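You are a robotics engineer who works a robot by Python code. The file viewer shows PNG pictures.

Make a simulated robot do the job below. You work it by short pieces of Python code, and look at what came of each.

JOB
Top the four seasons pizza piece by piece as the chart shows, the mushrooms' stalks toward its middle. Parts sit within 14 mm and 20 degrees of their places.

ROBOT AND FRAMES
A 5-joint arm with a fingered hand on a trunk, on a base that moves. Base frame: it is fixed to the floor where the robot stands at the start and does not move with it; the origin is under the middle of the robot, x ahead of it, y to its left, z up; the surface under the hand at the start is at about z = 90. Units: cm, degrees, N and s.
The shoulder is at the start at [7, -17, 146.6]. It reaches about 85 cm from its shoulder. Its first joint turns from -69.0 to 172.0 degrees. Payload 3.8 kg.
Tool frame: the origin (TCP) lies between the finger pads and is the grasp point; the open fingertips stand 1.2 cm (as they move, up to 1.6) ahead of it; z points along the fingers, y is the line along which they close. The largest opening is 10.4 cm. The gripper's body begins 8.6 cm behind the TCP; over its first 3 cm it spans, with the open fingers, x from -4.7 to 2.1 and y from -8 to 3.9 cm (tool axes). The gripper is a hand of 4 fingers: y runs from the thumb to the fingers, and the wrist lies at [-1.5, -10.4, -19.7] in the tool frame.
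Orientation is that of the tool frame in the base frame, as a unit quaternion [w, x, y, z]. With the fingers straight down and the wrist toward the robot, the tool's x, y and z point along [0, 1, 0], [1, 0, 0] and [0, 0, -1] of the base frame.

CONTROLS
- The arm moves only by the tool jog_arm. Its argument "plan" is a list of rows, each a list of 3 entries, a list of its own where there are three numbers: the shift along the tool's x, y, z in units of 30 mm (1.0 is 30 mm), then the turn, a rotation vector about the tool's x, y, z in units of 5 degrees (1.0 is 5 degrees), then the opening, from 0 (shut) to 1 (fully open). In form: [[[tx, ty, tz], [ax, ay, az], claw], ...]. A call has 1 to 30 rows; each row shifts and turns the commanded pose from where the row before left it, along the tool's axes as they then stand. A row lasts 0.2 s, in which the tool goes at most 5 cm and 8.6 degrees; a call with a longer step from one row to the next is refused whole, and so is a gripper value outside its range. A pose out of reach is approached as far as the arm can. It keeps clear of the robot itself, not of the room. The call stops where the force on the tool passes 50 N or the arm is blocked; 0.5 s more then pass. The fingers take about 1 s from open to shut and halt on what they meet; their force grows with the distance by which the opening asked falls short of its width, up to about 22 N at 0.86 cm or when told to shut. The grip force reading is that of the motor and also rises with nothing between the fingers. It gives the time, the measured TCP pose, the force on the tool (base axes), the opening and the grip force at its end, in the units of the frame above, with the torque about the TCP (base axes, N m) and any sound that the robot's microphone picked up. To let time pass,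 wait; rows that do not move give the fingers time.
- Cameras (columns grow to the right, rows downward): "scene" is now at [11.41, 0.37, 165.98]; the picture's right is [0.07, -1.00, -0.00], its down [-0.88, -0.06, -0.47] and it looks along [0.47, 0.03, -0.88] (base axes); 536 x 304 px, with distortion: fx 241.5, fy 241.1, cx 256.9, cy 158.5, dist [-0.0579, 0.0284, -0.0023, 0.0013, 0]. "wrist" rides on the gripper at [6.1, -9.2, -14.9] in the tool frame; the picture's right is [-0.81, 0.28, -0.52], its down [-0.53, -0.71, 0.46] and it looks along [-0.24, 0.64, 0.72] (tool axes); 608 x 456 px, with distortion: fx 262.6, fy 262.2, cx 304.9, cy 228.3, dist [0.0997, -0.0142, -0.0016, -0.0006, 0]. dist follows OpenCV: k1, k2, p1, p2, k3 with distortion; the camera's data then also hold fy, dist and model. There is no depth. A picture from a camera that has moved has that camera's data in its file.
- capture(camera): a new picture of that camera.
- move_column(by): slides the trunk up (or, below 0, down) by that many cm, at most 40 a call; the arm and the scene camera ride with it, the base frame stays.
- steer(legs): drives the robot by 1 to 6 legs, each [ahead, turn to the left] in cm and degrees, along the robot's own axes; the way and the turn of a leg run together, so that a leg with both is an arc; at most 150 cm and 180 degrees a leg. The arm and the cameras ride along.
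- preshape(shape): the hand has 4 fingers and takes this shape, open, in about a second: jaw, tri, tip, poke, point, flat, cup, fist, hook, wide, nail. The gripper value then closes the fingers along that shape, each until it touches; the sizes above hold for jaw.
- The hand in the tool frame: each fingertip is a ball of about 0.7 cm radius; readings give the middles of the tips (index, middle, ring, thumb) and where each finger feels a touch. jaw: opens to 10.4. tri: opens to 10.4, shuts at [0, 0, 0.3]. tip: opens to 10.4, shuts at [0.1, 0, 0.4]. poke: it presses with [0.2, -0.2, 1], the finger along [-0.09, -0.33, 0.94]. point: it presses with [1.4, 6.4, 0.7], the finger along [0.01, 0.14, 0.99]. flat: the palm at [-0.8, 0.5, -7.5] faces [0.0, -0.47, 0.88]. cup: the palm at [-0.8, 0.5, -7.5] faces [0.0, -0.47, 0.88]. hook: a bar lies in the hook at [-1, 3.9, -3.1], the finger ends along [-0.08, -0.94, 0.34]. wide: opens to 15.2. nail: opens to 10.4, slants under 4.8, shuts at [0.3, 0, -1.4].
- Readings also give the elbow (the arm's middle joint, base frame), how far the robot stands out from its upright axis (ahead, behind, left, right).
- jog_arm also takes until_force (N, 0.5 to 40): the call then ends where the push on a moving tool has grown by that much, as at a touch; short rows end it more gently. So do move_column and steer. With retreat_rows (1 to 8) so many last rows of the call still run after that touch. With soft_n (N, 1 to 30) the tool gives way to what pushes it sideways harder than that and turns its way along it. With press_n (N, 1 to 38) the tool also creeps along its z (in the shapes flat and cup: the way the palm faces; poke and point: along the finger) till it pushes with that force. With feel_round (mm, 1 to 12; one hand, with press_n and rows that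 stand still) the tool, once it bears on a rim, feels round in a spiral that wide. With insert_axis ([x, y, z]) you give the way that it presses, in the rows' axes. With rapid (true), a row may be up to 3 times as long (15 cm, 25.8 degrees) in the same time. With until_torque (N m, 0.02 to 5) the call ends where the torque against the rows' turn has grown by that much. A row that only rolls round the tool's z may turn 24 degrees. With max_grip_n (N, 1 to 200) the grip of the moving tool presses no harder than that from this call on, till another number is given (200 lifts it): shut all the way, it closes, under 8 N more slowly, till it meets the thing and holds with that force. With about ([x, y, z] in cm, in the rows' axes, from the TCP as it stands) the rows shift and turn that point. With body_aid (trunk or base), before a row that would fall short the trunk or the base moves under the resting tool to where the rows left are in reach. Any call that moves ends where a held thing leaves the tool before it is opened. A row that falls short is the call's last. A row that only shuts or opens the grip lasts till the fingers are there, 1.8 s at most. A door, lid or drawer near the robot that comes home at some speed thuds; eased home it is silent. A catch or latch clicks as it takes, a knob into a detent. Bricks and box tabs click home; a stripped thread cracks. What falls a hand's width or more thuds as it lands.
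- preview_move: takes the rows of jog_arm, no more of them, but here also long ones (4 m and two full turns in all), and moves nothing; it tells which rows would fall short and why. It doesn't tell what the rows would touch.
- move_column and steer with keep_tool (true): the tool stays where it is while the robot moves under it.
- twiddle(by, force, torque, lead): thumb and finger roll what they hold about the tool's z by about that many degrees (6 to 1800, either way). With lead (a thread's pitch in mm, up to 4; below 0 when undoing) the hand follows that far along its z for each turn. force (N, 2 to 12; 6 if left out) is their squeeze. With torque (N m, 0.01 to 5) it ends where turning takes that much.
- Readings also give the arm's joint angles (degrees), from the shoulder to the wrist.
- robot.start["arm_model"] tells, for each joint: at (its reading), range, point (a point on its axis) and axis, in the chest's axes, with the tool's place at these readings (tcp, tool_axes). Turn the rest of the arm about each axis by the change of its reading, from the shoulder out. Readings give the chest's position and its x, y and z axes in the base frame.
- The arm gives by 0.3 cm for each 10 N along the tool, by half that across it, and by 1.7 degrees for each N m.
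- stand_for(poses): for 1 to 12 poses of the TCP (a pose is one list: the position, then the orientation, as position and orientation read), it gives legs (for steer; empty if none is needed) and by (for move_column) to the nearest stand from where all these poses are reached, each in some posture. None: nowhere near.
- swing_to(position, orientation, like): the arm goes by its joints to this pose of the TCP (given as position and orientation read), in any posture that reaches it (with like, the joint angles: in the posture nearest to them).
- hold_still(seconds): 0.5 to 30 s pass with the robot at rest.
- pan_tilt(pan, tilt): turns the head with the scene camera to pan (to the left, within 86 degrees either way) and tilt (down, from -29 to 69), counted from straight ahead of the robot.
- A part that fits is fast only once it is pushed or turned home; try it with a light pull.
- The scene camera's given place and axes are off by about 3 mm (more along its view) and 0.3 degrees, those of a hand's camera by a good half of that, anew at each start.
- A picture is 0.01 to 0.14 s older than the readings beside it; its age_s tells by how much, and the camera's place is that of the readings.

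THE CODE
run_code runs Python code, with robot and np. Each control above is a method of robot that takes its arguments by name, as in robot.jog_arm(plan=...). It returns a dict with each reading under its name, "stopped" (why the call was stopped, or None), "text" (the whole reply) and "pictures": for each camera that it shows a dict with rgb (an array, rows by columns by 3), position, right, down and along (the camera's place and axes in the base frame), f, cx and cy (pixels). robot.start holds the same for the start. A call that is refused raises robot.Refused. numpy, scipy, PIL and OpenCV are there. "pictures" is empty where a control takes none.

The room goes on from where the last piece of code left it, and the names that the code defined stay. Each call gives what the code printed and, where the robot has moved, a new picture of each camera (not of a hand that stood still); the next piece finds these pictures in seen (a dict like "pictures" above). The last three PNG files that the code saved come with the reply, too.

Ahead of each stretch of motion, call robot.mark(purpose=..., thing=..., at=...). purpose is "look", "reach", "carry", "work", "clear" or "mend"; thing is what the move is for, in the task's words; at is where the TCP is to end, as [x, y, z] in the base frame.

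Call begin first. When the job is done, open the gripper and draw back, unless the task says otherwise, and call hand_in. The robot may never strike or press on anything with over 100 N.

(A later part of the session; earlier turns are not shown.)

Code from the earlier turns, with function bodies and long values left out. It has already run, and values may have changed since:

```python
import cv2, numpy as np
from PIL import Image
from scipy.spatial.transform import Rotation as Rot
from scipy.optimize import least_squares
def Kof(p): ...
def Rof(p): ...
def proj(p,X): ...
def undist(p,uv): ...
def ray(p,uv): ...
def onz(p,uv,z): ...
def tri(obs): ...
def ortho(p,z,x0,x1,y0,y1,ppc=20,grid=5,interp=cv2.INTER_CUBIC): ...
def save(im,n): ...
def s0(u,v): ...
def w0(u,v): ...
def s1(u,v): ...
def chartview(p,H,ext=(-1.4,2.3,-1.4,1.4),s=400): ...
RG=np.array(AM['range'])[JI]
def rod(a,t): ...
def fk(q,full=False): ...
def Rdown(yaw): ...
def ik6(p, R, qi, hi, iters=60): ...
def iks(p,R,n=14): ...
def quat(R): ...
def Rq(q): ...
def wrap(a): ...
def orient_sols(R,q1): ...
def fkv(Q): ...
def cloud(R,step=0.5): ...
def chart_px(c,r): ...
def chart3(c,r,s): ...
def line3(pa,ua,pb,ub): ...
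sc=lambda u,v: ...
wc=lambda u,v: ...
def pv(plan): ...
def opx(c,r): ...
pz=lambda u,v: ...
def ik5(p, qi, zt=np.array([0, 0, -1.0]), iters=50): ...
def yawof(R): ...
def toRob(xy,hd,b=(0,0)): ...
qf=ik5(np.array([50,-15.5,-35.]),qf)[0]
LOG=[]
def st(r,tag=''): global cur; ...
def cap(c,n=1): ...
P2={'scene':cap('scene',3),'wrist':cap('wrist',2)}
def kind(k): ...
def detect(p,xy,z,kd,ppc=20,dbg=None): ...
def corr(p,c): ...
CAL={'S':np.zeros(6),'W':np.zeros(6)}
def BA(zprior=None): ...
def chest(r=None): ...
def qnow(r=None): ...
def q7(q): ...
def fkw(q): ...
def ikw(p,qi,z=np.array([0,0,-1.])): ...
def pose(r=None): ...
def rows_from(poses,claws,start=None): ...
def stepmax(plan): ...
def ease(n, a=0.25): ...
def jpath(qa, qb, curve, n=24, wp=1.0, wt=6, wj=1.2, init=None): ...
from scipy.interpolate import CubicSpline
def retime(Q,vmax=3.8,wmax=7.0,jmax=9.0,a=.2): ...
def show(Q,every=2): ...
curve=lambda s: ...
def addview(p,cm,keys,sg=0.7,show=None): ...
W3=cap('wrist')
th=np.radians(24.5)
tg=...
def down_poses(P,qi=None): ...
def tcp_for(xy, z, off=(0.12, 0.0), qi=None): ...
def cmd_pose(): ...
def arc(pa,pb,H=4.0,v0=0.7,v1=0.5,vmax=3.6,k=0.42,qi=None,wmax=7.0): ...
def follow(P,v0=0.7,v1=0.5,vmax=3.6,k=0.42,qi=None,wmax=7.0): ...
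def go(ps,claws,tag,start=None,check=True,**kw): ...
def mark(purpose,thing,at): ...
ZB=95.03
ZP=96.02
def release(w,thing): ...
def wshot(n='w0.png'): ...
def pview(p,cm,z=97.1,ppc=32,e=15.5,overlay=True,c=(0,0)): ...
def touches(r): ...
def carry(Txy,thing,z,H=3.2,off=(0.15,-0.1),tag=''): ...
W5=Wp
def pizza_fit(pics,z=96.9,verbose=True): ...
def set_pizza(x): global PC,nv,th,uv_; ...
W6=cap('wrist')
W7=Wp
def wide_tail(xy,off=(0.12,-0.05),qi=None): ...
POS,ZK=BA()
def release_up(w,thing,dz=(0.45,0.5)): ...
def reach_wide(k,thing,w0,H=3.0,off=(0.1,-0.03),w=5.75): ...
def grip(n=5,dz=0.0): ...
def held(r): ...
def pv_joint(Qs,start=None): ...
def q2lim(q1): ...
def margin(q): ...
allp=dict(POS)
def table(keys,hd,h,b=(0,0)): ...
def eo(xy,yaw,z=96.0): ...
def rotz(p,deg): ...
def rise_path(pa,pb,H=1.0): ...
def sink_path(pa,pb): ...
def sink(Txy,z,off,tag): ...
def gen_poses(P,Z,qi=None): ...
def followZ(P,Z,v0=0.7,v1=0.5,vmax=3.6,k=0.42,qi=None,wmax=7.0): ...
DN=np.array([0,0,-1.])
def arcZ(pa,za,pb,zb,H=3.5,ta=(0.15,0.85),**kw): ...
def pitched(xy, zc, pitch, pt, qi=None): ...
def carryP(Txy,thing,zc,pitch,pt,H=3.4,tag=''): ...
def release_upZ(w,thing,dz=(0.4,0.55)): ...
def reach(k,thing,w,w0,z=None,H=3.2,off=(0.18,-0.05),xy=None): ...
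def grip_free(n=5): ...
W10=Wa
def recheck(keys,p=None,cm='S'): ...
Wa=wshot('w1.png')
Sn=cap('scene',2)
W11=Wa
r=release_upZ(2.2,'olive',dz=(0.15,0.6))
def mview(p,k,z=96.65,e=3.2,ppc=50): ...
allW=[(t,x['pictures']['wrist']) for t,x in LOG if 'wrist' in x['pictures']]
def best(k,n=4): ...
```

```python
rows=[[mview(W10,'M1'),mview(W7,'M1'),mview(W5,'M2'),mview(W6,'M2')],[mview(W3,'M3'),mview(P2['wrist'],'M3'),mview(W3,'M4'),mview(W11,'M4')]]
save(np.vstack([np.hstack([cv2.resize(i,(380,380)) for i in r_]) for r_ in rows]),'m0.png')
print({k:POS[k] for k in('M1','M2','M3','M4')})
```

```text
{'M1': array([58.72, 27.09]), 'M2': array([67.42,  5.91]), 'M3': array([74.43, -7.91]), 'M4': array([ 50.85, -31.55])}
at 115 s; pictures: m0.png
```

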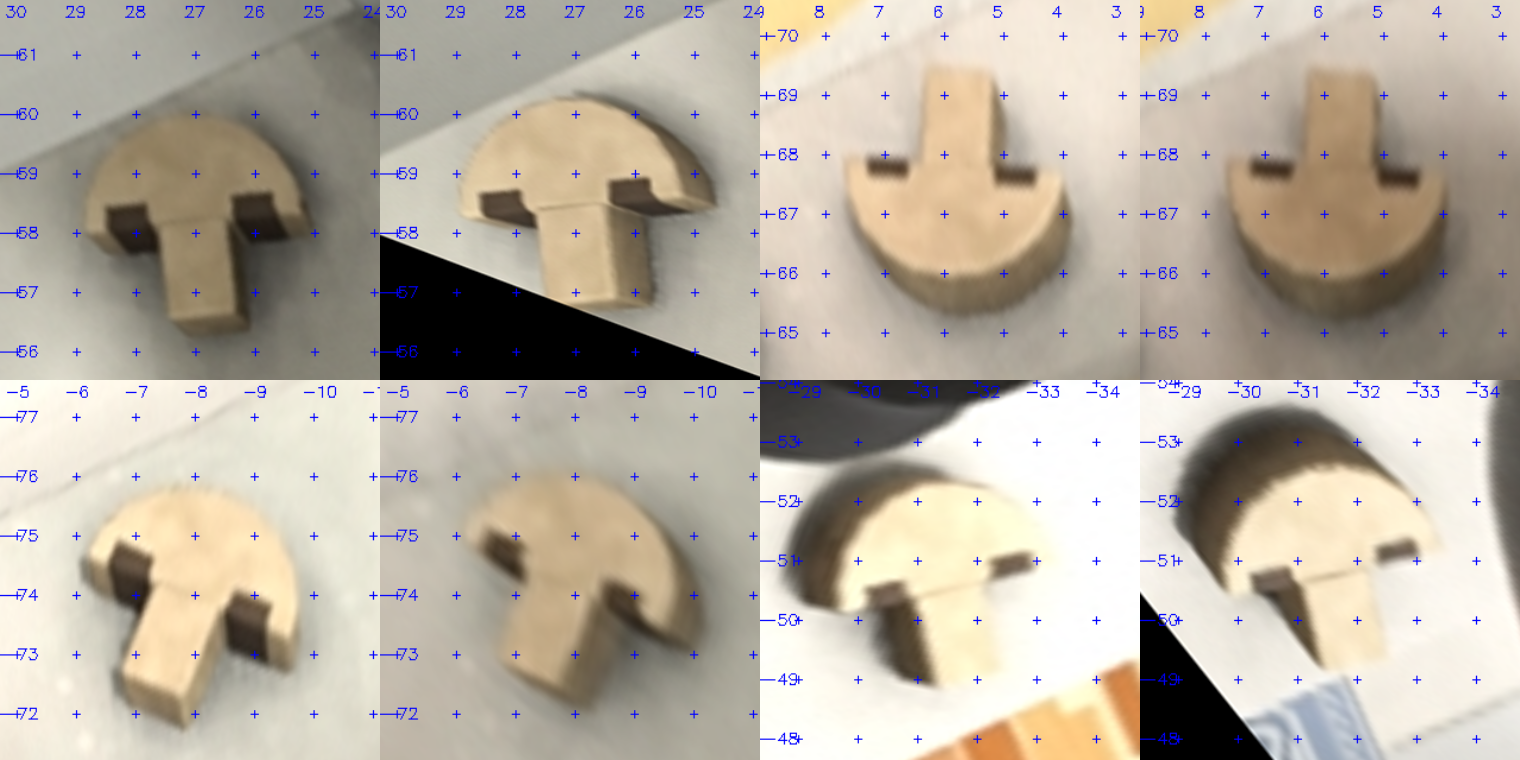

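```python
MU={'M1':(np.array([58.3,27.0]),185.4),'M2':(np.array([67.82,5.85]),-4.0),'M3':(np.array([74.15,-7.83]),157.4),'M4':(np.array([50.6,-31.55]),193.0)}
TMh=[np.degrees(th)+np.degrees(np.arctan2(u,-v)) for u,v in tg['M']];print(np.array(TMh))
def eo_range(xy,hd,y0):
    o=eo(xy,y0-hd); 
    if o is None: return None
    q,h=o; res={y0:(q,h)}
    for sgn in(1,-1):
        qq,hh=q,h
        for y in range(y0+2*sgn,y0+sgn*160,2*sgn):
            qq,hh,e=ik6(np.r_[xy,96.0],Rdown(y-hd),qq,hh,25)
            if e>.05 or margin(qq)<2: break
            res[y]=(qq,hh)
    return res
EO={}
for hd in (32,36,40,44,48):
    s='hd %d'%hd
    for k in('TM1','TM0','TM2'):
        res=eo_range(toRob(allp[k],hd),hd,hd+70); EO[hd,k]=res
        if res: m=max(res); s+=' | %s max %d h%.0f %s'%(k,m,res[m][1],res[m][0].round().astype(int))
        else: s+=' | %s -'%k
    res=eo_range(toRob(MU['M4'][0],hd),hd,hd+10);EO[hd,'M4']=res; s+=' | M4 %d(h%.0f)..%d'%(min(res),res[min(res)][1],max(res))
    print(s)
    for h in(128,134,139): table(['M1','M3','M2','TM3','TM0'],hd,h)
```

```text
[-21.05 -49.87 -21.05   7.77]
hd 32 | TM1 - | TM0 max 148 h121 [-44 144 107  52  44] | TM2 max 138 h115 [-30 143 122  43  60] | M4 20(h149)..82
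32 128  M1:6/15(45) M3:19/11(-25) M2:17/13(3) TM3:-74/10(1) TM0:-23/10(5)
32 134  M1:6/14(44) M3:28/11(-22) M2:27/13(5) TM3:-51/9(11) TM0:4/10(9)
32 139  M1:5/13(43) M3:37/10(-19) M2:26/13(7) TM3:1/9(16) TM0:10/10(12)
hd 36 | TM1 max 126 h113 [-25 140 120  40  74] | TM0 max 160 h130 [-60 144 101  48  29] | TM2 max 156 h126 [-51 145 116  38  37] | M4 42(h149)..80
36 128  M1:10/15(41) M3:15/11(-33) M2:14/13(-3) TM3:-80/9(-6) TM0:-39/10(-1)
36 134  M1:9/14(41) M3:24/11(-30) M2:24/13(-0) TM3:-62/8(9) TM0:2/9(5)
36 139  M1:9/14(40) M3:33/10(-26) M2:29/13(2) TM3:0/8(16) TM0:9/10(10)
Traceback (most recent call last):
  File "code50", line 22, in <module>
    res=eo_range(toRob(MU['M4'][0],hd),hd,hd+10);EO[hd,'M4']=res; s+=' | M4 %d(h%.0f)..%d'%(min(res),res[min(res)][1],max(res))
                                                                                            ~~~^^^^^
TypeError: 'NoneType' object is not iterable
at 115 s; pictures: none, as the robot has not moved
```

```python
for hd in (38,40,42,44,48):
    s='hd %d'%hd
    for k in('TM1','TM0','TM2','TM3'):
        res=eo_range(toRob(allp[k],hd),hd,hd+80); EO[hd,k]=res
        if res: m=max(res); s+=' | %s %d..%d h%.0f %s'%(k,min(res),m,res[m][1],res[m][0].round().astype(int))
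        else: s+=' | %s -'%k
    print(s)
    for h in(130,139): table(['M1','M3','M2','TM3','TM0'],hd,h)
res=eo_range(toRob(MU['M4'][0],24.2),24.2,40)
for y in sorted(res)[::5]: print('M4',y,res[y][0].round(),round(res[y][1],1))
for h in (139,143,147): table(['M4'],24.2,h)
```

```text
hd 38 | TM1 60..148 h113 [-30 145 114  54  57] | TM0 22..160 h133 [-63 141  99  46  27] | TM2 64..162 h130 [-58 145 113  37  31] | TM3 48..134 h137 [-64 124 115  22  37]
38 130  M1:12/15(39) M3:15/10(-37) M2:15/12(-5) TM3:-81/8(-3) TM0:-18/9(-2)
38 139  M1:11/14(39) M3:30/10(-30) M2:32/12(-0) TM3:-5/7(17) TM0:8/9(9)
hd 40 | TM1 58..156 h122 [-45 144 112  46  43] | TM0 22..152 h134 [-63 135 101  42  32] | TM2 62..166 h133 [-63 144 111  36  26] | TM3 44..122 h138 [-64 115 116  15  42]
40 130  M1:14/14(37) M3:12/10(-43) M2:14/12(-9) TM3:-78/7(-6) TM0:-30/8(-5)
40 139  M1:12/14(37) M3:28/10(-34) M2:30/12(-3) TM3:-8/6(19) TM0:8/8(8)
hd 42 | TM1 56..164 h127 [-54 145 108  44  34] | TM0 20..144 h135 [-64 128 102  37  35] | TM2 58..158 h134 [-64 137 112  32  30] | TM3 122..122 h139 [-65 112 115  15  40]
42 130  M1:16/14(35) M3:9/9(-49) M2:11/12(-12) TM3:-74/6(-9) TM0:-49/8(-9)
42 139  M1:14/14(36) M3:25/9(-40) M2:28/11(-6) TM3:-11/4(22) TM0:7/8(7)
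hd 44 | TM1 52..168 h131 [-60 144 106  43  29] | TM0 20..136 h137 [-64 122 103  33  39] | TM2 54..146 h136 [-64 128 113  26  35] | TM3 -
44 130  M1:18/14(33) M3:6/8(-57) M2:9/11(-17) TM3:-76/6(-13) TM0:-76/6(-14)
44 139  M1:16/14(34) M3:21/8(-46) M2:26/11(-9) TM3:-10/0(36) TM0:6/7(6)
hd 48 | TM1 48..160 h134 [-64 135 105  37  31] | TM0 128..128 h139 [-65 112 102  28  41] | TM2 128..128 h139 [-64 113 115  15  41] | TM3 -
48 130  M1:19/14(29) M3:0/6(-75) M2:3/9(-28) TM3:-94/3(-22) TM0:-345/0(-22)
48 139  M1:20/14(31) M3:14/6(-63) M2:21/9(-17) TM3:-46/2(17) TM0:6/5(3)
M4 -16 [-64.  99. 109. -43. 134.] 141.4
M4 -6 [-56.  88. 107. -34. 113.] 142.0
M4 4 [-53.  84. 103. -25. 100.] 142.8
M4 14 [-53.  82.  99. -15.  91.] 143.3
M4 24 [-53.  83.  95.  -5.  84.] 143.2
M4 34 [-54.  85.  92.   4.  78.] 142.8
M4 44 [-55.  88.  89.  13.  72.] 142.0
M4 54 [-56.  91.  86.  22.  67.] 141.0
M4 64 [-58.  95.  83.  30.  62.] 139.9
M4 74 [-60.  98.  80.  38.  56.] 138.7
M4 84 [-62. 102.  77.  45.  50.] 137.6
M4 94 [-64. 106.  74.  52.  44.] 136.7
24.2 139  M4:-126/1(-94)
24.2 143  M4:-34/1(-67)
24.2 147  M4:-16/0(-64)
at 115 s; pictures: none, as the robot has not moved
```

```python
# mushroom outline in its own frame: x along the stalk, origin at the cap's flat line
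a=np.radians(np.linspace(90,270,90)); OUT=np.vstack([1.8*np.c_[np.cos(a),np.sin(a)],np.c_[np.zeros(20),np.linspace(-1.8,-.6,20)],np.c_[np.linspace(0,1.6,25),np.full(25,-.6)],np.c_[np.full(20,1.6),np.linspace(-.6,.6,20)],np.c_[np.linspace(1.6,0,25),np.full(25,.6)],np.c_[np.zeros(20),np.linspace(.6,1.8,20)]])
def sweep(ang,lat,rb=0.62):
    c=np.array([np.cos(np.radians(ang)),np.sin(np.radians(ang))]);l=np.array([-c[1],c[0]]); out=[]
    for sg in(1,-1):
        s_=OUT@c*sg; d=OUT@l-lat; m=np.abs(d)<rb
        if not m.any(): return None
        t=s_[m]+np.sqrt(rb*rb-d[m]**2); i=t.argmax(); out.append((sg*t[i],np.degrees(np.arcsin(d[m][i]/rb))))
    return out
for nm,ang in (('M2',18),('M4',180-8),('M3',-42-157.4),('M1',36-185.4)):
    print(nm,ang)
    for lat in np.arange(-1.4,1.41,.2):
        o=sweep(ang,lat)
        if o and max(abs(o[0][1]),abs(o[1][1]))<62: print('   lat %.1f index %.2f (%.0f) thumb %.2f (%.0f)'%(lat,o[0][0],o[0][1],o[1][0],o[1][1]))
```

```text
M2 18
   lat -1.4 index 1.86 (33) thumb -1.97 (35)
   lat -1.2 index 1.94 (18) thumb -2.10 (30)
   lat -1.0 index 2.01 (16) thumb -2.20 (27)
   lat -0.8 index 2.07 (20) thumb -2.28 (19)
   lat -0.6 index 2.14 (18) thumb -2.34 (11)
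   lat -0.4 index 2.20 (16) thumb -2.39 (10)
   lat -0.2 index 2.27 (20) thumb -2.41 (3)
   lat -0.0 index 2.32 (7) thumb -2.42 (2)
   lat 0.2 index 2.31 (-12) thumb -2.41 (-4)
   lat 0.4 index 2.24 (-31) thumb -2.39 (-11)
   lat 0.6 index 2.04 (-58) thumb -2.34 (-13)
   lat 1.0 index 0.98 (16) thumb -2.20 (-22)
   lat 1.2 index 1.04 (20) thumb -2.10 (-31)
   lat 1.4 index 1.11 (18) thumb -1.97 (-36)
M4 172
   lat -1.2 index 2.10 (31) thumb -1.99 (38)
   lat -1.0 index 2.20 (22) thumb -2.09 (17)
   lat -0.8 index 2.28 (19) thumb -2.13 (10)
   lat -0.6 index 2.34 (12) thumb -2.16 (9)
   lat -0.4 index 2.39 (10) thumb -2.19 (8)
   lat -0.2 index 2.41 (4) thumb -2.21 (7)
   lat -0.0 index 2.42 (3) thumb -2.24 (5)
   lat 0.2 index 2.41 (-4) thumb -2.27 (10)
   lat 0.4 index 2.39 (-11) thumb -2.29 (-3)
   lat 0.6 index 2.34 (-12) thumb -2.24 (-22)
   lat 0.8 index 2.28 (-20) thumb -2.12 (-44)
   lat 1.2 index 2.10 (-31) thumb -0.79 (8)
   lat 1.4 index 1.97 (-35) thumb -0.82 (6)
M3 -199.4
   lat -1.4 index 1.97 (33) thumb -1.85 (29)
   lat -1.2 index 2.10 (29) thumb -1.93 (21)
   lat -1.0 index 2.20 (25) thumb -2.00 (19)
   lat -0.8 index 2.28 (17) thumb -2.07 (17)
   lat -0.6 index 2.34 (15) thumb -2.14 (21)
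   lat -0.4 index 2.39 (8) thumb -2.21 (18)
   lat -0.2 index 2.41 (7) thumb -2.28 (22)
   lat -0.0 index 2.42 (1) thumb -2.33 (3)
   lat 0.2 index 2.41 (-6) thumb -2.31 (-15)
   lat 0.4 index 2.39 (-7) thumb -2.21 (-36)
   lat 1.0 index 2.20 (-24) thumb -1.01 (21)
   lat 1.2 index 2.10 (-27) thumb -1.08 (19)
   lat 1.4 index 1.97 (-38) thumb -1.15 (17)
M1 -149.4
   lat -1.4 index 1.97 (34) thumb -1.52 (-14)
   lat -1.2 index 2.10 (30) thumb -1.43 (-28)
   lat -1.0 index 2.20 (27) thumb -1.31 (-32)
   lat -0.8 index 2.28 (19) thumb -1.19 (-30)
   lat -0.6 index 2.34 (17) thumb -1.38 (58)
   lat -0.4 index 2.39 (10) thumb -1.72 (58)
   lat -0.2 index 2.41 (3) thumb -2.05 (53)
   lat -0.0 index 2.42 (2) thumb -2.23 (29)
   lat 0.2 index 2.41 (-5) thumb -2.29 (9)
   lat 0.4 index 2.39 (-11) thumb -2.29 (-9)
   lat 0.6 index 2.34 (-13) thumb -2.22 (-29)
   lat 0.8 index 2.28 (-20) thumb -2.11 (-33)
   lat 1.0 index 2.20 (-23) thumb -1.99 (-31)
   lat 1.2 index 2.10 (-32) thumb -1.87 (-29)
   lat 1.4 index 1.97 (-36) thumb -1.75 (-33)
at 115 s; pictures: none, as the robot has not moved
```

```python
def mush_xy(k,yaw,lat):
    O,hd=MU[k]; o=sweep(yaw-hd,lat); c=np.array([np.cos(np.radians(yaw)),np.sin(np.radians(yaw))]);l=np.array([-c[1],c[0]])
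    return O+lat*l+c*(o[0][0]+o[1][0])/2,o
def draw_mush(p,O,hd,z,n='m0.png',scale=4):
    pc=corr(p,CAL['W']);c,s=np.cos(np.radians(hd)),np.sin(np.radians(hd))
    X=np.c_[O+OUT@np.array([[c,s],[-s,c]]),np.full(len(OUT),z)]; uv=proj(pc,X)
    im=cv2.resize(p['rgb'][210:340,245:375],None,fx=scale,fy=scale,interpolation=cv2.INTER_CUBIC)
    cv2.polylines(im,[((uv-[245,210]+.5)*scale).astype(np.int32)],True,(0,255,255),1); return im
yw=yawof(fkw(ikw(np.r_[MU['M2'][0],ZB],qf)[0])[1]); xy,o=mush_xy('M2',yw,-0.3); print(yw,xy,o)
r=reach('M2','mushroom',4.4,2.2,z=ZB+0.05,H=3.0,xy=xy)
Wa=cap('wrist'); i1=draw_mush(Wa,*MU['M2'],96.75)
r=grip(); Wb=cap('wrist'); i2=draw_mush(Wb,*MU['M2'],96.75); save(np.hstack([i1,i2]),'m0.png')
```

```text
13.312723387233588 [67.81  5.54] [(np.float64(2.231069094533878), np.float64(14.52445492441879)), (np.float64(-2.400563072567236), np.float64(4.670018046898442))]
reach M2 (13 rows) | t 117.7 stop: None p [67.89, 5.41, 95.58] yaw 12.5 tilt 0.3 F [1.1, -0.4, 7.2] w 4.39 g 0.1 h 138.96
    touch: [-, -, -, [-0.21, -4.69, -1.25]]
    aim [67.9   5.37 95.08] tips [0.12, 2.92, -1.44] [0.08, -3.04, -1.45]
shut | t 119.2 stop: None p [67.76, 5.39, 95.62] yaw 12.3 tilt 0.3 F [-1.1, -0.1, 4.3] w 2.92 g 5.1 h 138.95
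    touch [[0.44, 1.68, -0.69], None, None, [0.1, -2.28, -0.83]] tips [0.2, 2.09, -1.3] [0.22, -2.43, -1.49]
at 119 s; pictures: scene, wrist, m0.png
```

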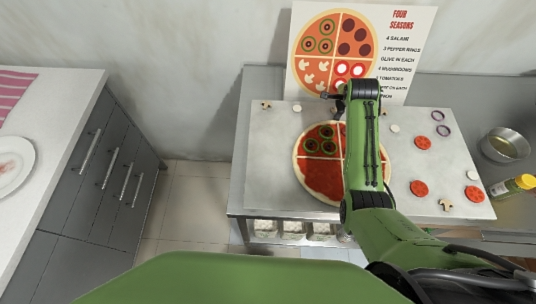

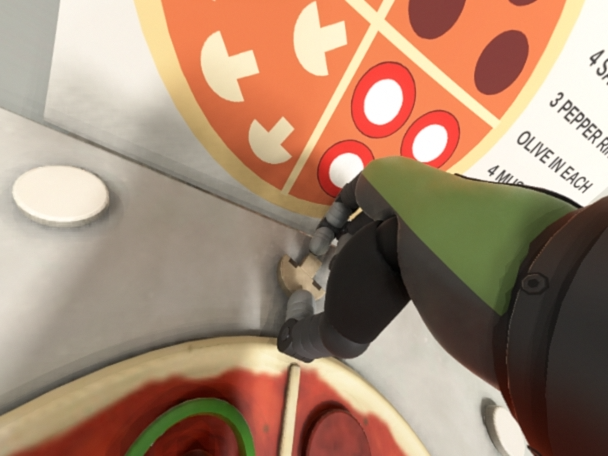

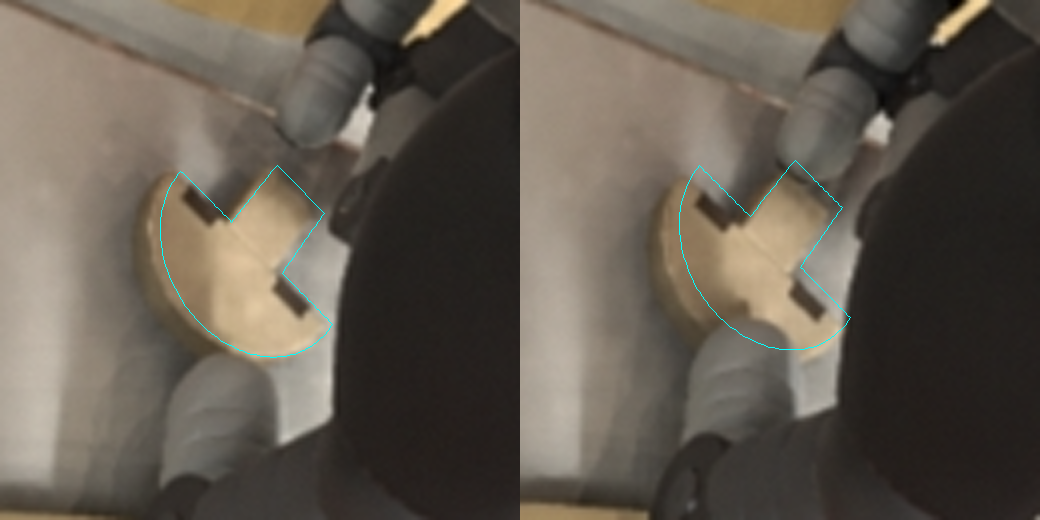

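```python
Sn=cap('scene',2);pizza_fit([(Sn,'S')]);pizza_fit([(Wb,'W')])
def inhand(O,hd,zb=95.62,r=None):
    p,R=pose(r); return R.T@(np.r_[O,zb]-p),R.T@np.array([np.cos(np.radians(hd)),np.sin(np.radians(hd)),0]),R.T@np.array([0,0,1.])
def solve_place(ih,Txy,zb,hd,qi,wh=1.0,wt=1.0,free_h=False,c=None,A=None,lim=2.5):
    if c is None: c,A=chest()
    def g(x):
        t,R=fk(x[:5]); R=A@R; p=c+A@t+np.array([0,0,x[5] if free_h else 0]); d=R@ih[1]; n=R@ih[2]
        return p,R,p+R@ih[0]-np.r_[Txy,zb],wrap(np.degrees(np.arctan2(d[1],d[0]))-hd),np.degrees(n[:2])
    def f(x):
        p,R,e,eh,et=g(x); q=x[:5]
        return np.r_[100*e,wh*eh,wt*et,10*np.maximum(0,RG[:,0]+lim-q),10*np.maximum(0,q-RG[:,1]+lim),0.001*x[5:]]
    x=least_squares(f,np.r_[qi,0.]).x; p,R,e,eh,et=g(x)
    print('   q',x[:5].round(1),'dh %.1f pos err %.2f heading err %.1f tilt %.1f yaw %.1f'%(x[5] if free_h else 0,np.linalg.norm(e),eh,np.linalg.norm(et),yawof(R)))
    return x[:5],x[5],p,R
ih=inhand(MU['M2'][0]+[-0.05,0],-5); print(ih)
T=pz(*tg['M'][3]); qi=ikw(np.r_[T,96.6],qf)[0]
for wh in (0.01,1,2): q,dh,pb,Rb=solve_place(ih,T,96.72,TMh[3],qi,wh=wh)
```

```text
pizza du 0.06 dv 0.00 dth 0.13 deg  n=6/17 rms 0.04
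few
(array([0.45, 0.11, 0.  ]), array([-0.3 ,  0.95, -0.  ]), array([ 0., -0., -1.]))
   q [-19.7  10.  136.6 -80.8  16.2] dh 0.0 pos err 0.00 heading err -10.6 tilt 0.0 yaw 14.5
   q [-19.8   9.1 136.7 -79.5   6.7] dh 0.0 pos err 0.00 heading err -3.1 tilt 4.8 yaw 22.0
   q [-19.8   8.8 136.7 -79.4   4. ] dh 0.0 pos err 0.00 heading err -1.0 tilt 6.1 yaw 24.0
at 119 s; pictures: none, as the robot has not moved
```

```python
q,dh,pb,Rb=solve_place(ih,T,96.76,TMh[3],qi,wh=1)
mark('carry','mushroom',pb); s=cmd_pose()
ps,Q=arcZ(s[0],DN,pb,Rb[:,2],3.3,ta=(.4,.9),v1=0.3)
r=go(ps,0,'carry M2',s); print(pb); assert held(r)
Wa=cap('wrist'); i1=draw_mush(Wa,T,TMh[3],97.7)
r=release_upZ(3.9,'mushroom',dz=(0.1,0.7))
Wb=cap('wrist'); i2=draw_mush(Wb,T,TMh[3],97.6); save(np.hstack([i1,i2]),'m0.png'); pizza_fit([(Wb,'W')])
```

```text
q [-19.8   9.1 136.8 -79.6   6.7] dh 0.0 pos err 0.00 heading err -3.1 tilt 4.8 yaw 22.0
carry M2 (18 rows) | t 123.3 stop: None p [40.58, -3.41, 96.69] yaw 21.9 tilt 4.3 F [0.0, 0.0, -0.8] w 2.94 g 3.0 h 138.91
    touch: [[0.55, 1.67, -0.75], -, -, [0.06, -1.88, -0.66]]
[40.57 -3.39 96.8 ]
release (2 rows) | t 124.2 stop: None p [40.51, -3.32, 97.57] yaw 22.2 tilt 4.7 F [-0.8, -0.3, 0.1] w 3.86 g 0.1 h 138.91
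pizza du -0.04 dv -0.19 dth -0.10 deg  n=3/11 rms 0.02
at 124 s; pictures: scene, wrist, m0.png
```

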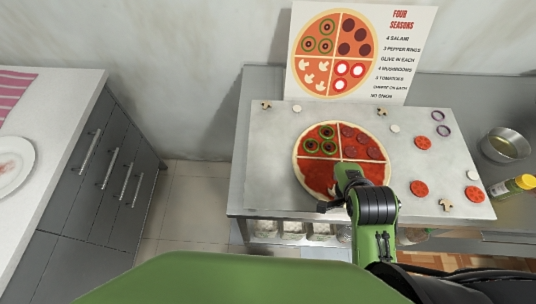

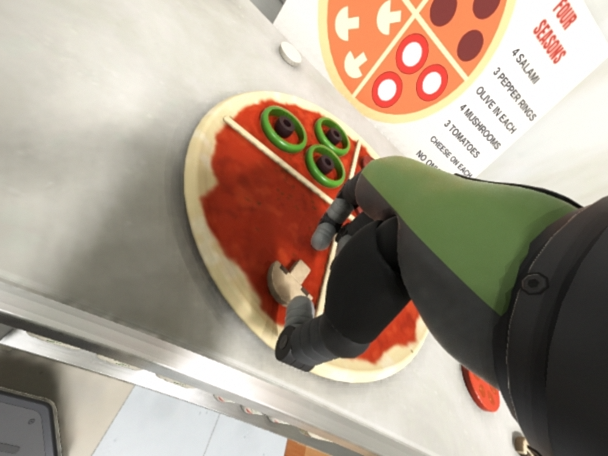

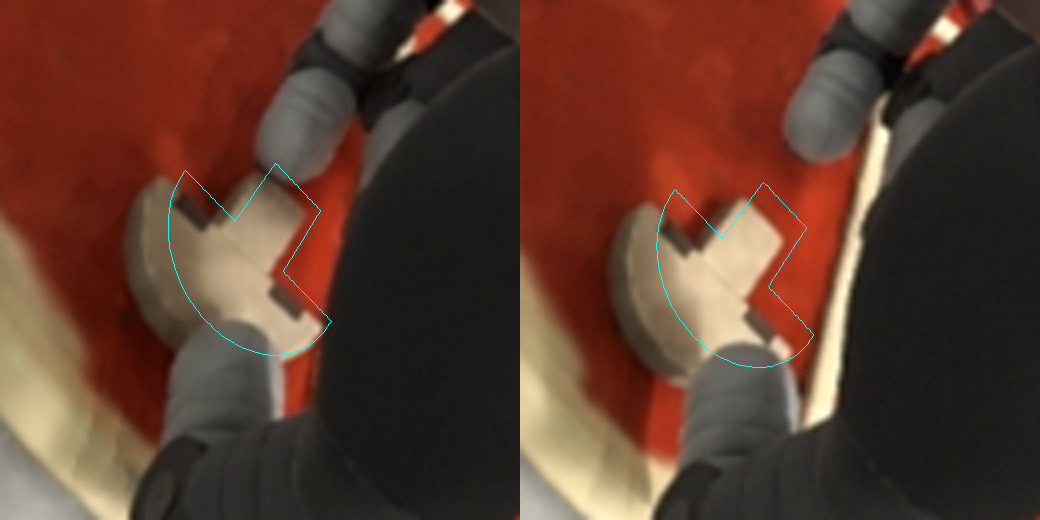

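```python
W13=Wb; pc=corr(W13,CAL['W'])
Image.fromarray(W13['rgb']).crop((0,310,220,456)).resize((1100,730),Image.BICUBIC).save('w0.png')
c,A=chest()
for z in (0,10,20,30):
    X=onz(pc,[(0,387),(50,399),(57,408),(61,455)],z); print(z,((X-[c[0],c[1],0])@A)[:,:2].round(1).tolist())
print(((onz(pc,[(0,362),(150,400),(280,440)],16)-[c[0],c[1],0])@A)[:,:2])
```

```text
0 [[25.7, 2.1], [25.9, -8.7], [24.6, -11.4], [16.7, -19.0]]
10 [[25.8, 0.9], [25.9, -8.9], [24.7, -11.4], [17.5, -18.3]]
20 [[25.8, -0.3], [26.0, -9.2], [24.9, -11.4], [18.4, -17.7]]
30 [[25.9, -1.6], [26.0, -9.4], [25.0, -11.4], [19.3, -17.0]]
[[ 29.64   3.56]
 [ 30.74 -28.81]
 [ 32.   -71.89]]
at 124 s; pictures: w0.png
```

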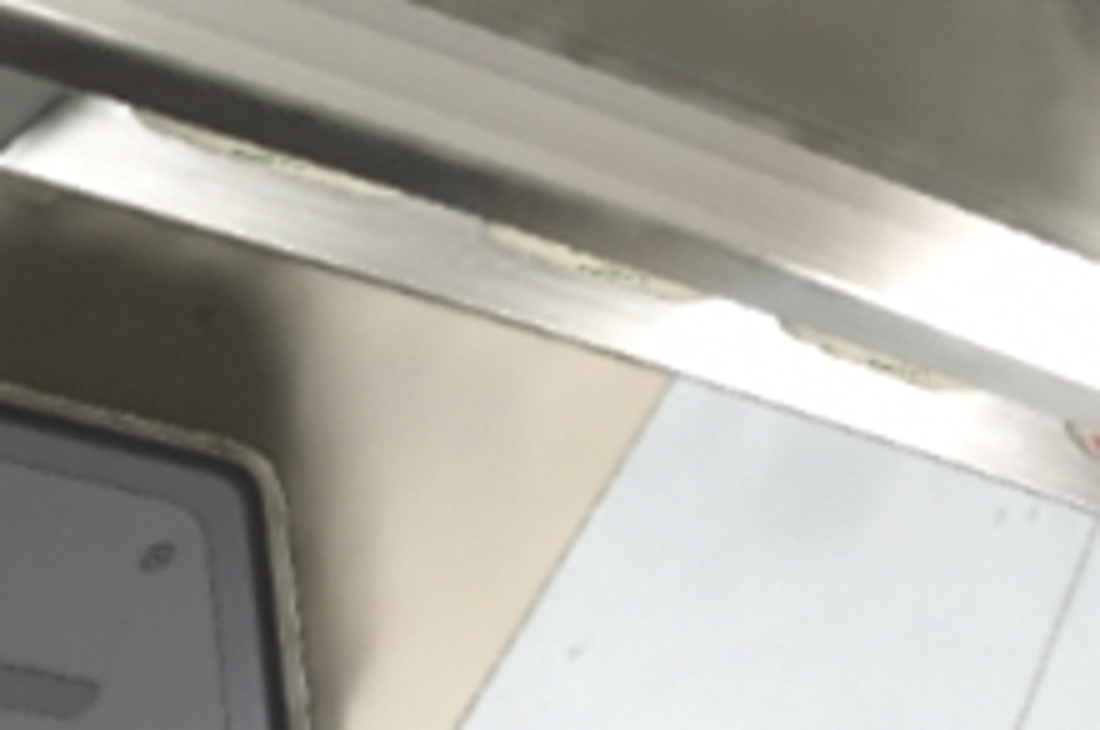

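```python
def eo_world(p,yaw,qi):
    c,A=chest(); q,h,e=ik6(A.T@(np.array(p)-c)+[0,0,c[2]],A.T@Rdown(yaw),qi,c[2],60); assert e<.02,e; return q,h
def jpath2(qa,qb,D,wp,wt=5,wj=1.5,init=None,c=None,A=None,lim=3):
    n=len(D)-1; s=np.linspace(0,1,n+1); u=s*s*(3-2*s); Q0=qa+(qb-qa)*u[:,None] if init is None else init
    if c is None: c,A=chest()
    wp=np.broadcast_to(wp,(n+1,))[:,None]; wt=np.broadcast_to(wt,(n+1,))[:,None]
    def f(x):
        Q=np.vstack([qa,x.reshape(-1,5),qb]);t,R,_=fkv(Q);t=c+t@A.T;R=A@R
        L=np.maximum(0,RG[:,0]+lim-Q)+np.maximum(0,Q-RG[:,1]+lim); L2=np.maximum(0,q2lim(Q[:,0])+2-Q[:,1])
        return np.r_[(wp*(t-D)).ravel(),(wt*R[:,:2,2]).ravel(),0.12*wj*np.diff(Q,axis=0).ravel()*n/24,wj*np.diff(Q,2,axis=0).ravel()*(n/24)**2,4*L[1:-1].ravel(),4*L2[1:-1]]
    x=least_squares(f,Q0[1:-1].ravel(),max_nfev=80).x
    return np.vstack([qa,x.reshape(-1,5),qb])
def arcD(pa,pb,H,n=30,pw=2.4):
    t=np.linspace(0,1,n+1);u=t**3*(10-15*t+6*t*t)
    P=pa+(pb-pa)*u[:,None]; P[:,2]=pa[2]+(pb[2]-pa[2])*t+H*(1-np.abs(2*t-1)**pw); return P
def retime2(Q,v0=.7,v1=.35,vmax=3.6,k=.42,wmax=7.6,jmax=11):
    cs=CubicSpline(np.linspace(0,1,len(Q)),Q); s=np.linspace(0,1,400);Qd=cs(s);t,R,_=fkv(Qd)
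    ds=np.linalg.norm(np.diff(t,axis=0),axis=1);S=np.r_[0,np.cumsum(ds)];Sm=(S[1:]+S[:-1])/2
    v=np.minimum(vmax,np.minimum(np.sqrt(v0**2*.6+k*Sm*1.6),np.sqrt(v1**2*.5+k*(S[-1]-Sm)*1.6)))
    dw=np.degrees(Rot.from_matrix(np.einsum('nji,njk->nik',R[:-1],R[1:])).magnitude())
    dt=np.maximum.reduce([ds/v,dw/wmax,np.abs(np.diff(Qd,axis=0)).max(1)/jmax]);T=np.r_[0,np.cumsum(dt)]
    n=int(np.ceil(T[-1]));return cs(np.interp(np.arange(1,n+1)*T[-1]/n,T,s))
def report(Q,c=None,A=None,every=2,w=3.0):
    if c is None: c,A=chest()
    t,R,pts=fkv(Q);t=c+t@A.T;R=A@R
    key=np.array([[.15,w,-.6],[.15,-w,-.6],[0,-w-1.7,-1.3],[0,-w-3,-2.6],[-2.5,-.6,-4.6],[-4.7,0,-8.6],[6.1,-9.2,-13]])
    low=(t[:,None]+np.einsum('nij,kj->nki',R,key))[:,:,2].min(1)
    for i in sorted(set(list(range(0,len(Q),every))+[len(Q)-2,len(Q)-1])):
        print(i,Q[i].round().astype(int),t[i].round(1),'tilt %.0f yaw %.0f low %.1f'%(np.degrees(np.arccos(min(1,-R[i,2,2]))),yawof(R[i]),low[i]),'elb',(c+A@pts[2,i]).round().astype(int))
YW=5.0; xy,o=mush_xy('M4',YW,-0.1); pb=np.r_[xy,ZB+0.1]-Rdown(YW)@np.array([.18,-.05,0])
qb,hb=eo_world(pb,YW,np.array([-53,84,103,-25,100.])); print(qb,hb,o)
c,A=chest(); dh=hb-c[2]; c2=c+[0,0,dh]
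D=arcD(pose()[0]+[0,0,dh],pb,4.5); tt=np.linspace(0,1,31)
Q=jpath2(qnow(),qb,D,1+6*np.clip((tt-.7)/.15,0,1),c=c2,A=A); Qr=retime2(Q,v0=1.0); print(len(Qr)); report(Qr,c2,A)
s=cmd_pose(); print(pv_joint(Qr,s))
```

```text
[-53.24  83.5  101.98 -23.45  98.89] 142.02181589891387 [(np.float64(2.4173228003411005), np.float64(0.17724338680760446)), (np.float64(-2.227680930597997), np.float64(8.928433291932771))]
18
0 [-19  10 140 -83  15] [ 40.6  -3.6 101.6] tilt 1 yaw 16 low 102.2 elb [  8 -22 109]
2 [-20  17 141 -85  33] [ 41.5  -5.7 102.5] tilt 4 yaw 4 low 103.1 elb [ 10 -25 110]
4 [-21  27 141 -85  46] [ 42.8  -9.4 102.8] tilt 4 yaw -4 low 103.3 elb [ 12 -30 113]
6 [-24  38 138 -84  59] [ 44.6 -14.4 102.5] tilt 4 yaw -9 low 102.9 elb [ 14 -35 116]
8 [-29  51 133 -80  70] [ 46.7 -20.5 101.9] tilt 9 yaw -12 low 102.2 elb [ 17 -40 122]
10 [-36  63 127 -74  80] [ 48.6 -25.9 101.1] tilt 13 yaw -12 low 101.2 elb [ 20 -43 128]
12 [-43  74 120 -63  88] [ 50.  -29.8  99.7] tilt 15 yaw -7 low 99.8 elb [ 23 -44 133]
14 [-50  81 112 -45  94] [ 50.8 -31.5  97.3] tilt 11 yaw 0 low 97.7 elb [ 25 -44 136]
16 [-53  83 104 -29  98] [ 50.9 -31.8  95.5] tilt 3 yaw 4 low 96.1 elb [ 26 -44 137]
17 [-53  83 102 -23  99] [ 50.8 -31.8  95.1] tilt 0 yaw 5 low 95.7 elb [ 26 -44 137]
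every row is in reach
at 124 s; pictures: scene, wrist
```

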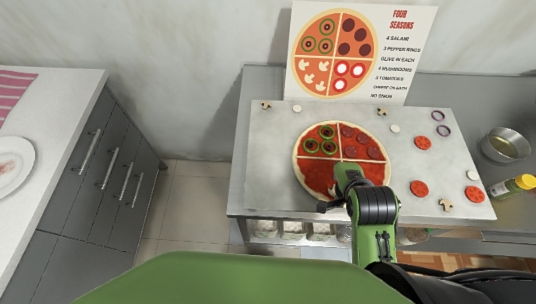

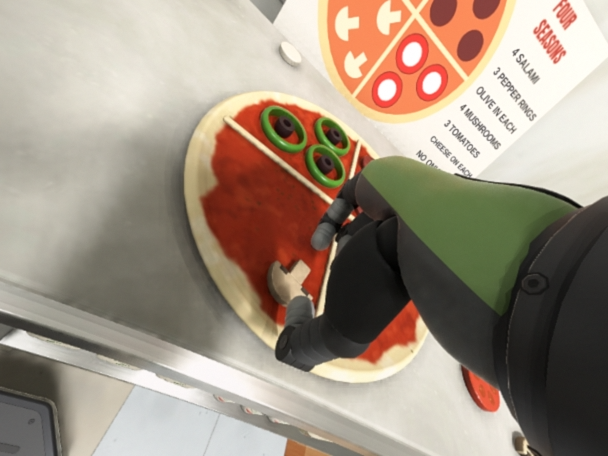

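```python
mark('reach','mushroom',pb)
r=st(robot.move_column(by=round(float(dh),2)),'column')
c,A=chest(); ihd=(np.zeros(3),np.array([0,1.,0]),np.array([0,0,-1.]))
qb,_,pb2,Rb=solve_place(ihd,pb[:2],pb[2],YW,qb)
D=arcD(pose()[0],pb,4.2)
Q=jpath2(qnow(),qb,D,1+6*np.clip((tt-.7)/.15,0,1)); Qr=retime2(Q,v0=1.0,v1=.3)
n=len(Qr); r=go([fkw(q) for q in Qr],np.interp(np.arange(n),[0,3],[3.9,4.5])/10.4,'reach M4'); print(pb,r['joint angles'])
Wa=cap('wrist'); save(draw_mush(Wa,*MU['M4'],96.6),'m0.png')
Sn=cap('scene',2);pizza_fit([(Sn,'S')]);save(pview(Sn,'S',97.4,ppc=30),'p0.png')
```

```text
column | t 125.2 stop: None p [40.42, -3.38, 100.89] yaw 22.2 tilt 4.7 F [-0.5, -0.7, 0.0] w 3.79 g 0.0 h 142.08
   q [-52.9  83.  101.8 -23.2  98.4] dh 0.0 pos err 0.00 heading err 0.1 tilt 0.2 yaw 5.1
reach M4 (18 rows) | t 129.3 stop: None p [50.82, -31.84, 95.1] yaw 5.1 tilt 0.2 F [-0.1, 0.6, -0.3] w 4.48 g 0.1 h 142.07
[ 50.77 -31.82  95.13] [-53.1, 83.3, 0.0, 101.7, 0.0, -23.1, 98.7]
pizza du 0.02 dv -0.03 dth -0.07 deg  n=26/30 rms 0.02
at 129 s; pictures: scene, wrist, m0.png, p0.png
```

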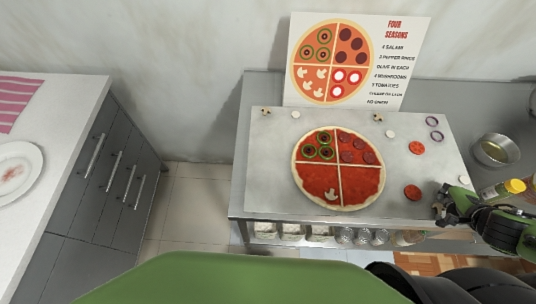

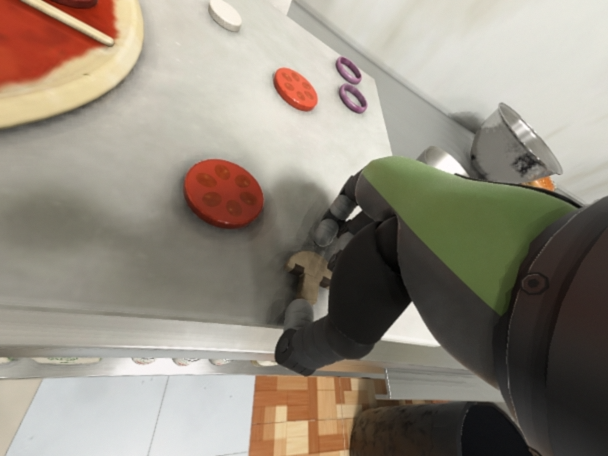

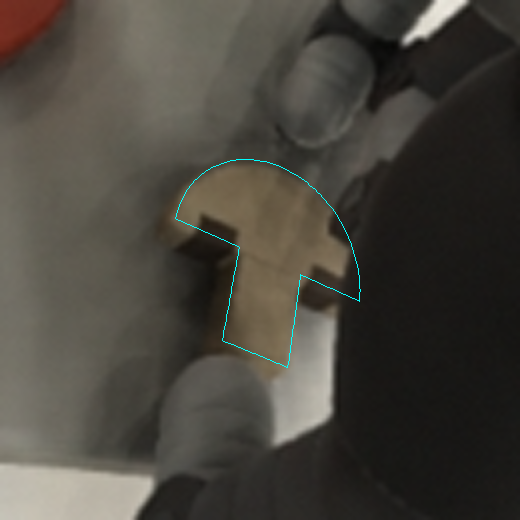

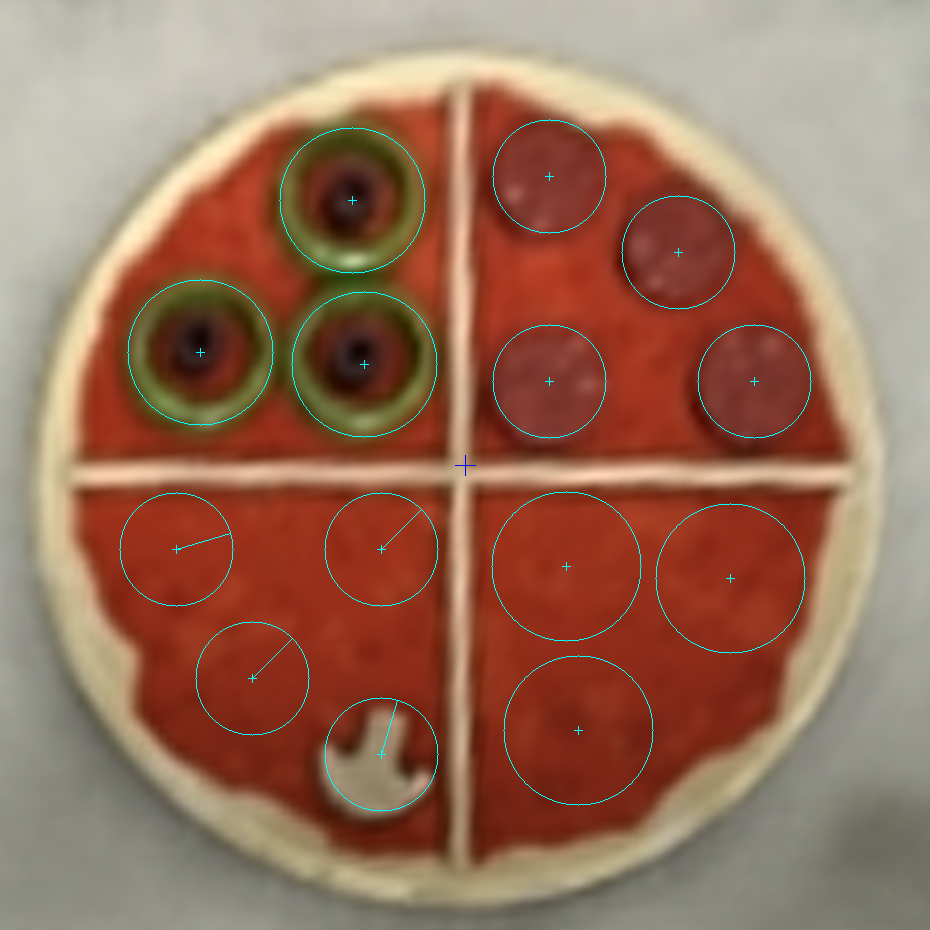

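```python
r=grip_free(); assert held(r)
Wb=cap('wrist'); save(draw_mush(Wb,*MU['M4'],96.6),'m0.png')
ih=inhand(MU['M4'][0]+[0.02,0],193.0); print(ih)
c,A=chest(); hd0=np.degrees(np.arctan2(A[1,0],A[0,0])); HD=42.0; dturn=HD-hd0
A2=rod(np.array([0,0,1.]),np.radians(dturn))@A
T=pz(*tg['M'][2]); qb,dh,pb,Rb=solve_place(ih,T,96.70,TMh[2],EO[42,'TM2'][150][0],free_h=True,c=c,A=A2)
pa=pose()[0]; pe=fkw(qb)[0]; print(pe,dh)
D=rise_path(pa,pe,0.5)[::2]
Q=jpath2(qnow(),qb,D,0.7+5*np.clip((.2-tt)/.1,0,1)); Qr=retime2(Q,v0=.6,v1=1.5); print(len(Qr)); report(Qr)
s=cmd_pose(); print(pv_joint(Qr,s))
```

```text
shut | t 130.6 stop: None p [50.82, -31.85, 95.12] yaw 5.1 tilt 0.2 F [0.4, 0.4, 0.8] w 3.1 g 4.8 h 142.07
    touch [[0.19, 1.59, -1.33], None, None, [0.18, -1.84, -1.23]] tips [0.19, 2.09, -1.44] [0.11, -2.52, -1.51]
(array([ 0.32, -0.17, -0.5 ]), array([-0.14, -0.99, -0.  ]), array([ 0.,  0., -1.]))
   q [-61.2 134.4 113.5  29.5  35. ] dh -8.3 pos err 0.00 heading err 0.0 tilt 0.0 yaw 151.1
[ 39.88 -10.3  104.53] -8.32842779596988
26
0 [-53  85 105 -30  99] [ 51.  -31.8  95.8] tilt 3 yaw 4 low 96.3 elb [ 26 -44 138]
2 [-54  87 112 -46 100] [ 50.9 -31.6  97.9] tilt 12 yaw -0 low 98.3 elb [ 28 -43 139]
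4 [-53  89 121 -63 102] [ 50.1 -30.5 101. ] tilt 18 yaw -4 low 101.1 elb [ 28 -43 139]
6 [-52  90 130 -70 102] [ 48.2 -26.8 103. ] tilt 17 yaw -2 low 103.2 elb [ 29 -43 140]
8 [-53  92 135 -64  96] [ 46.2 -21.7 103.6] tilt 13 yaw 10 low 104.0 elb [ 30 -42 141]
10 [-53  96 137 -55  90] [ 44.6 -17.9 103.6] tilt 10 yaw 24 low 104.2 elb [ 31 -42 142]
12 [-54 100 136 -45  83] [ 43.4 -14.9 103.6] tilt 9 yaw 38 low 104.0 elb [ 33 -41 143]
14 [-55 104 135 -34  77] [ 42.3 -12.8 103.5] tilt 8 yaw 53 low 103.9 elb [ 35 -39 145]
16 [-55 109 133 -23  70] [ 41.4 -11.3 103.5] tilt 7 yaw 67 low 103.9 elb [ 36 -37 146]
18 [-56 114 129 -12  62] [ 40.7 -10.4 103.6] tilt 6 yaw 82 low 103.9 elb [ 38 -35 147]
20 [-57 120 125   0  55] [ 40.3 -10.1 103.6] tilt 5 yaw 97 low 104.0 elb [ 40 -33 149]
22 [-59 126 121  12  47] [ 40.  -10.1 103.8] tilt 4 yaw 112 low 104.2 elb [ 41 -30 150]
24 [-60 131 116  23  39] [ 39.9 -10.2 104.2] tilt 1 yaw 126 low 104.7 elb [ 43 -27 151]
25 [-61 134 113  29  35] [ 39.9 -10.3 104.5] tilt 0 yaw 133 low 105.1 elb [ 44 -26 151]
every row is in reach
at 131 s; pictures: scene, wrist, m0.png
```

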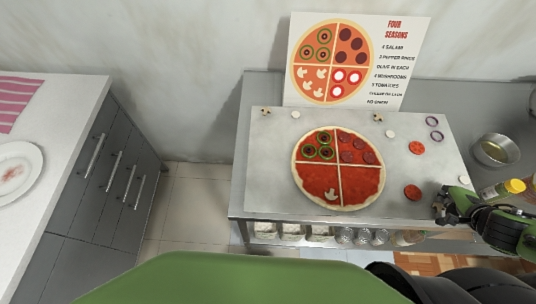

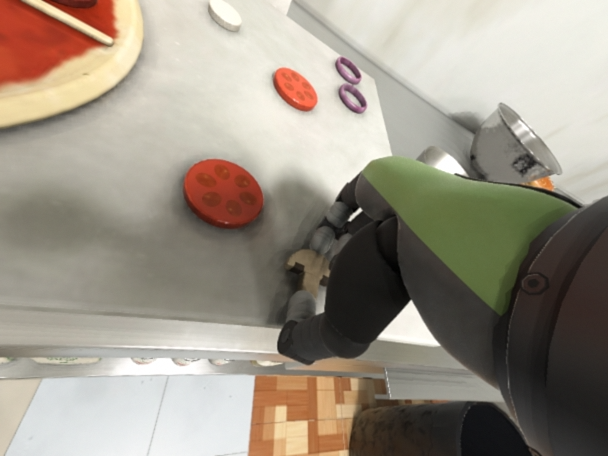

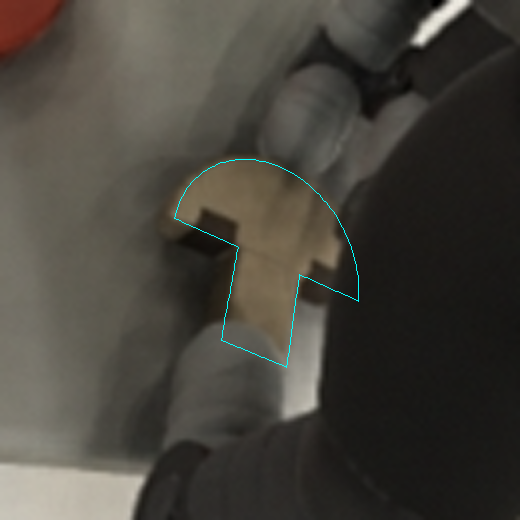

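```python
mark('carry','mushroom',pb)
r=go([fkw(q) for q in Qr],0,'carry M4 a',s); assert held(r); print(r['joint angles'])
r=st(robot.steer(legs=[[0,round(float(dturn),1)]]),'turn'); print(r['robot x, y, heading'],r['chest position'],r['chest axes'][0]); assert held(r)
p,R=pose(); O=p+R@ih[0]; d=R@ih[1]; print('O',O,'target',T,'heading',np.degrees(np.arctan2(d[1],d[0])))
Wa=cap('wrist'); save(draw_mush(Wa,O[:2],np.degrees(np.arctan2(d[1],d[0])),O[2]+1.0),'m0.png'); pizza_fit([(Wa,'W')])
Sn=cap('scene',2);pizza_fit([(Sn,'S')])
```

```text
carry M4 a (26 rows) | t 136.3 stop: None p [39.93, -10.18, 104.49] yaw 132.9 tilt 0.3 F [0.8, 0.1, -0.5] w 2.85 g 5.3 h 142.04
    touch: [[0.11, 1.55, -1.1], -, -, [0.15, -1.87, -0.8]]
[-61.1, 134.3, 0.0, 113.5, 0.0, 29.6, 35.2]
turn | t 137.9 stop: None p [41.1, 2.1, 104.46] yaw 150.7 tilt 0.4 F [0.0, -0.3, 0.0] w 2.85 g 4.6 h 142.01
[0.04, -0.1, 41.7] [0.01, -0.12, 142.01] [0.745, 0.6671, 0.0003]
O [ 41.1    1.74 104.96] target [41.09  2.03] heading -21.43626889029241
pizza du 0.27 dv -0.44 dth -0.22 deg  n=18/6 rms 0.00
pizza du 0.04 dv -0.06 dth -0.12 deg  n=17/22 rms 0.02
at 138 s; pictures: scene, wrist, m0.png
```

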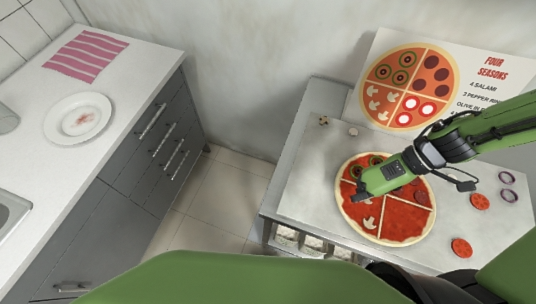

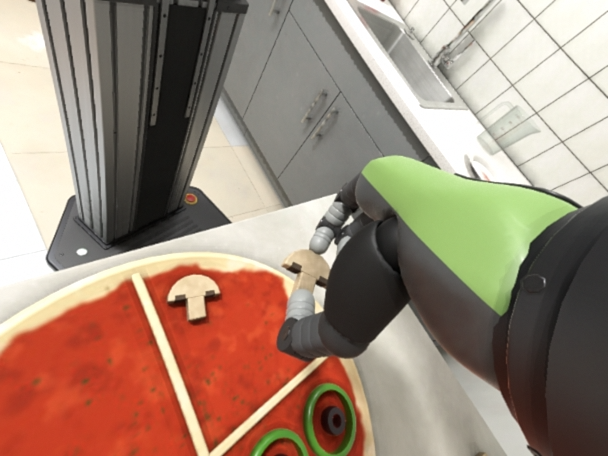

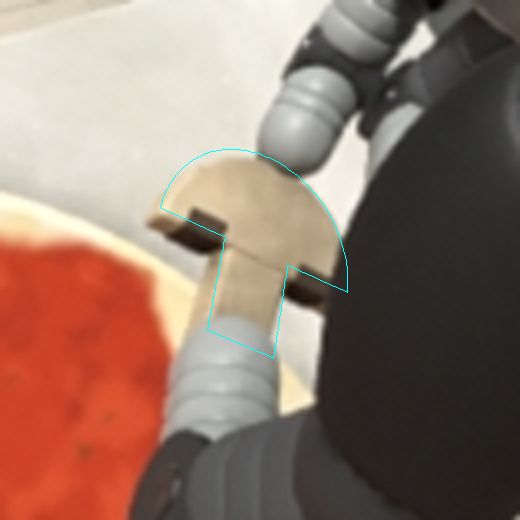

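```python
r=st(robot.move_column(by=-8.15),'lower'); assert held(r); print(r['touch'])
Wa=cap('wrist'); pizza_fit([(Wa,'W')]); i1=draw_mush(Wa,T,TMh[2],97.55)
r=release(3.9,'mushroom')
Wb=cap('wrist'); i2=draw_mush(Wb,T,TMh[2],97.55); save(np.hstack([i1,i2]),'m0.png')
```

```text
lower | t 139.4 stop: None p [41.14, 2.42, 96.45] yaw 150.7 tilt 0.4 F [-0.4, 0.7, 0.1] w 2.85 g 4.6 h 133.92
[[0.17, 1.61, -1.12], None, None, [0.02, -1.88, -0.7]]
pizza du 0.29 dv -0.41 dth -0.02 deg  n=16/10 rms 0.02
release | t 140.7 stop: None p [41.07, 2.34, 96.22] yaw 150.7 tilt 0.4 F [0.0, -0.7, 0.2] w 3.93 g 0.1 h 133.92
at 141 s; pictures: scene, wrist, m0.png
```

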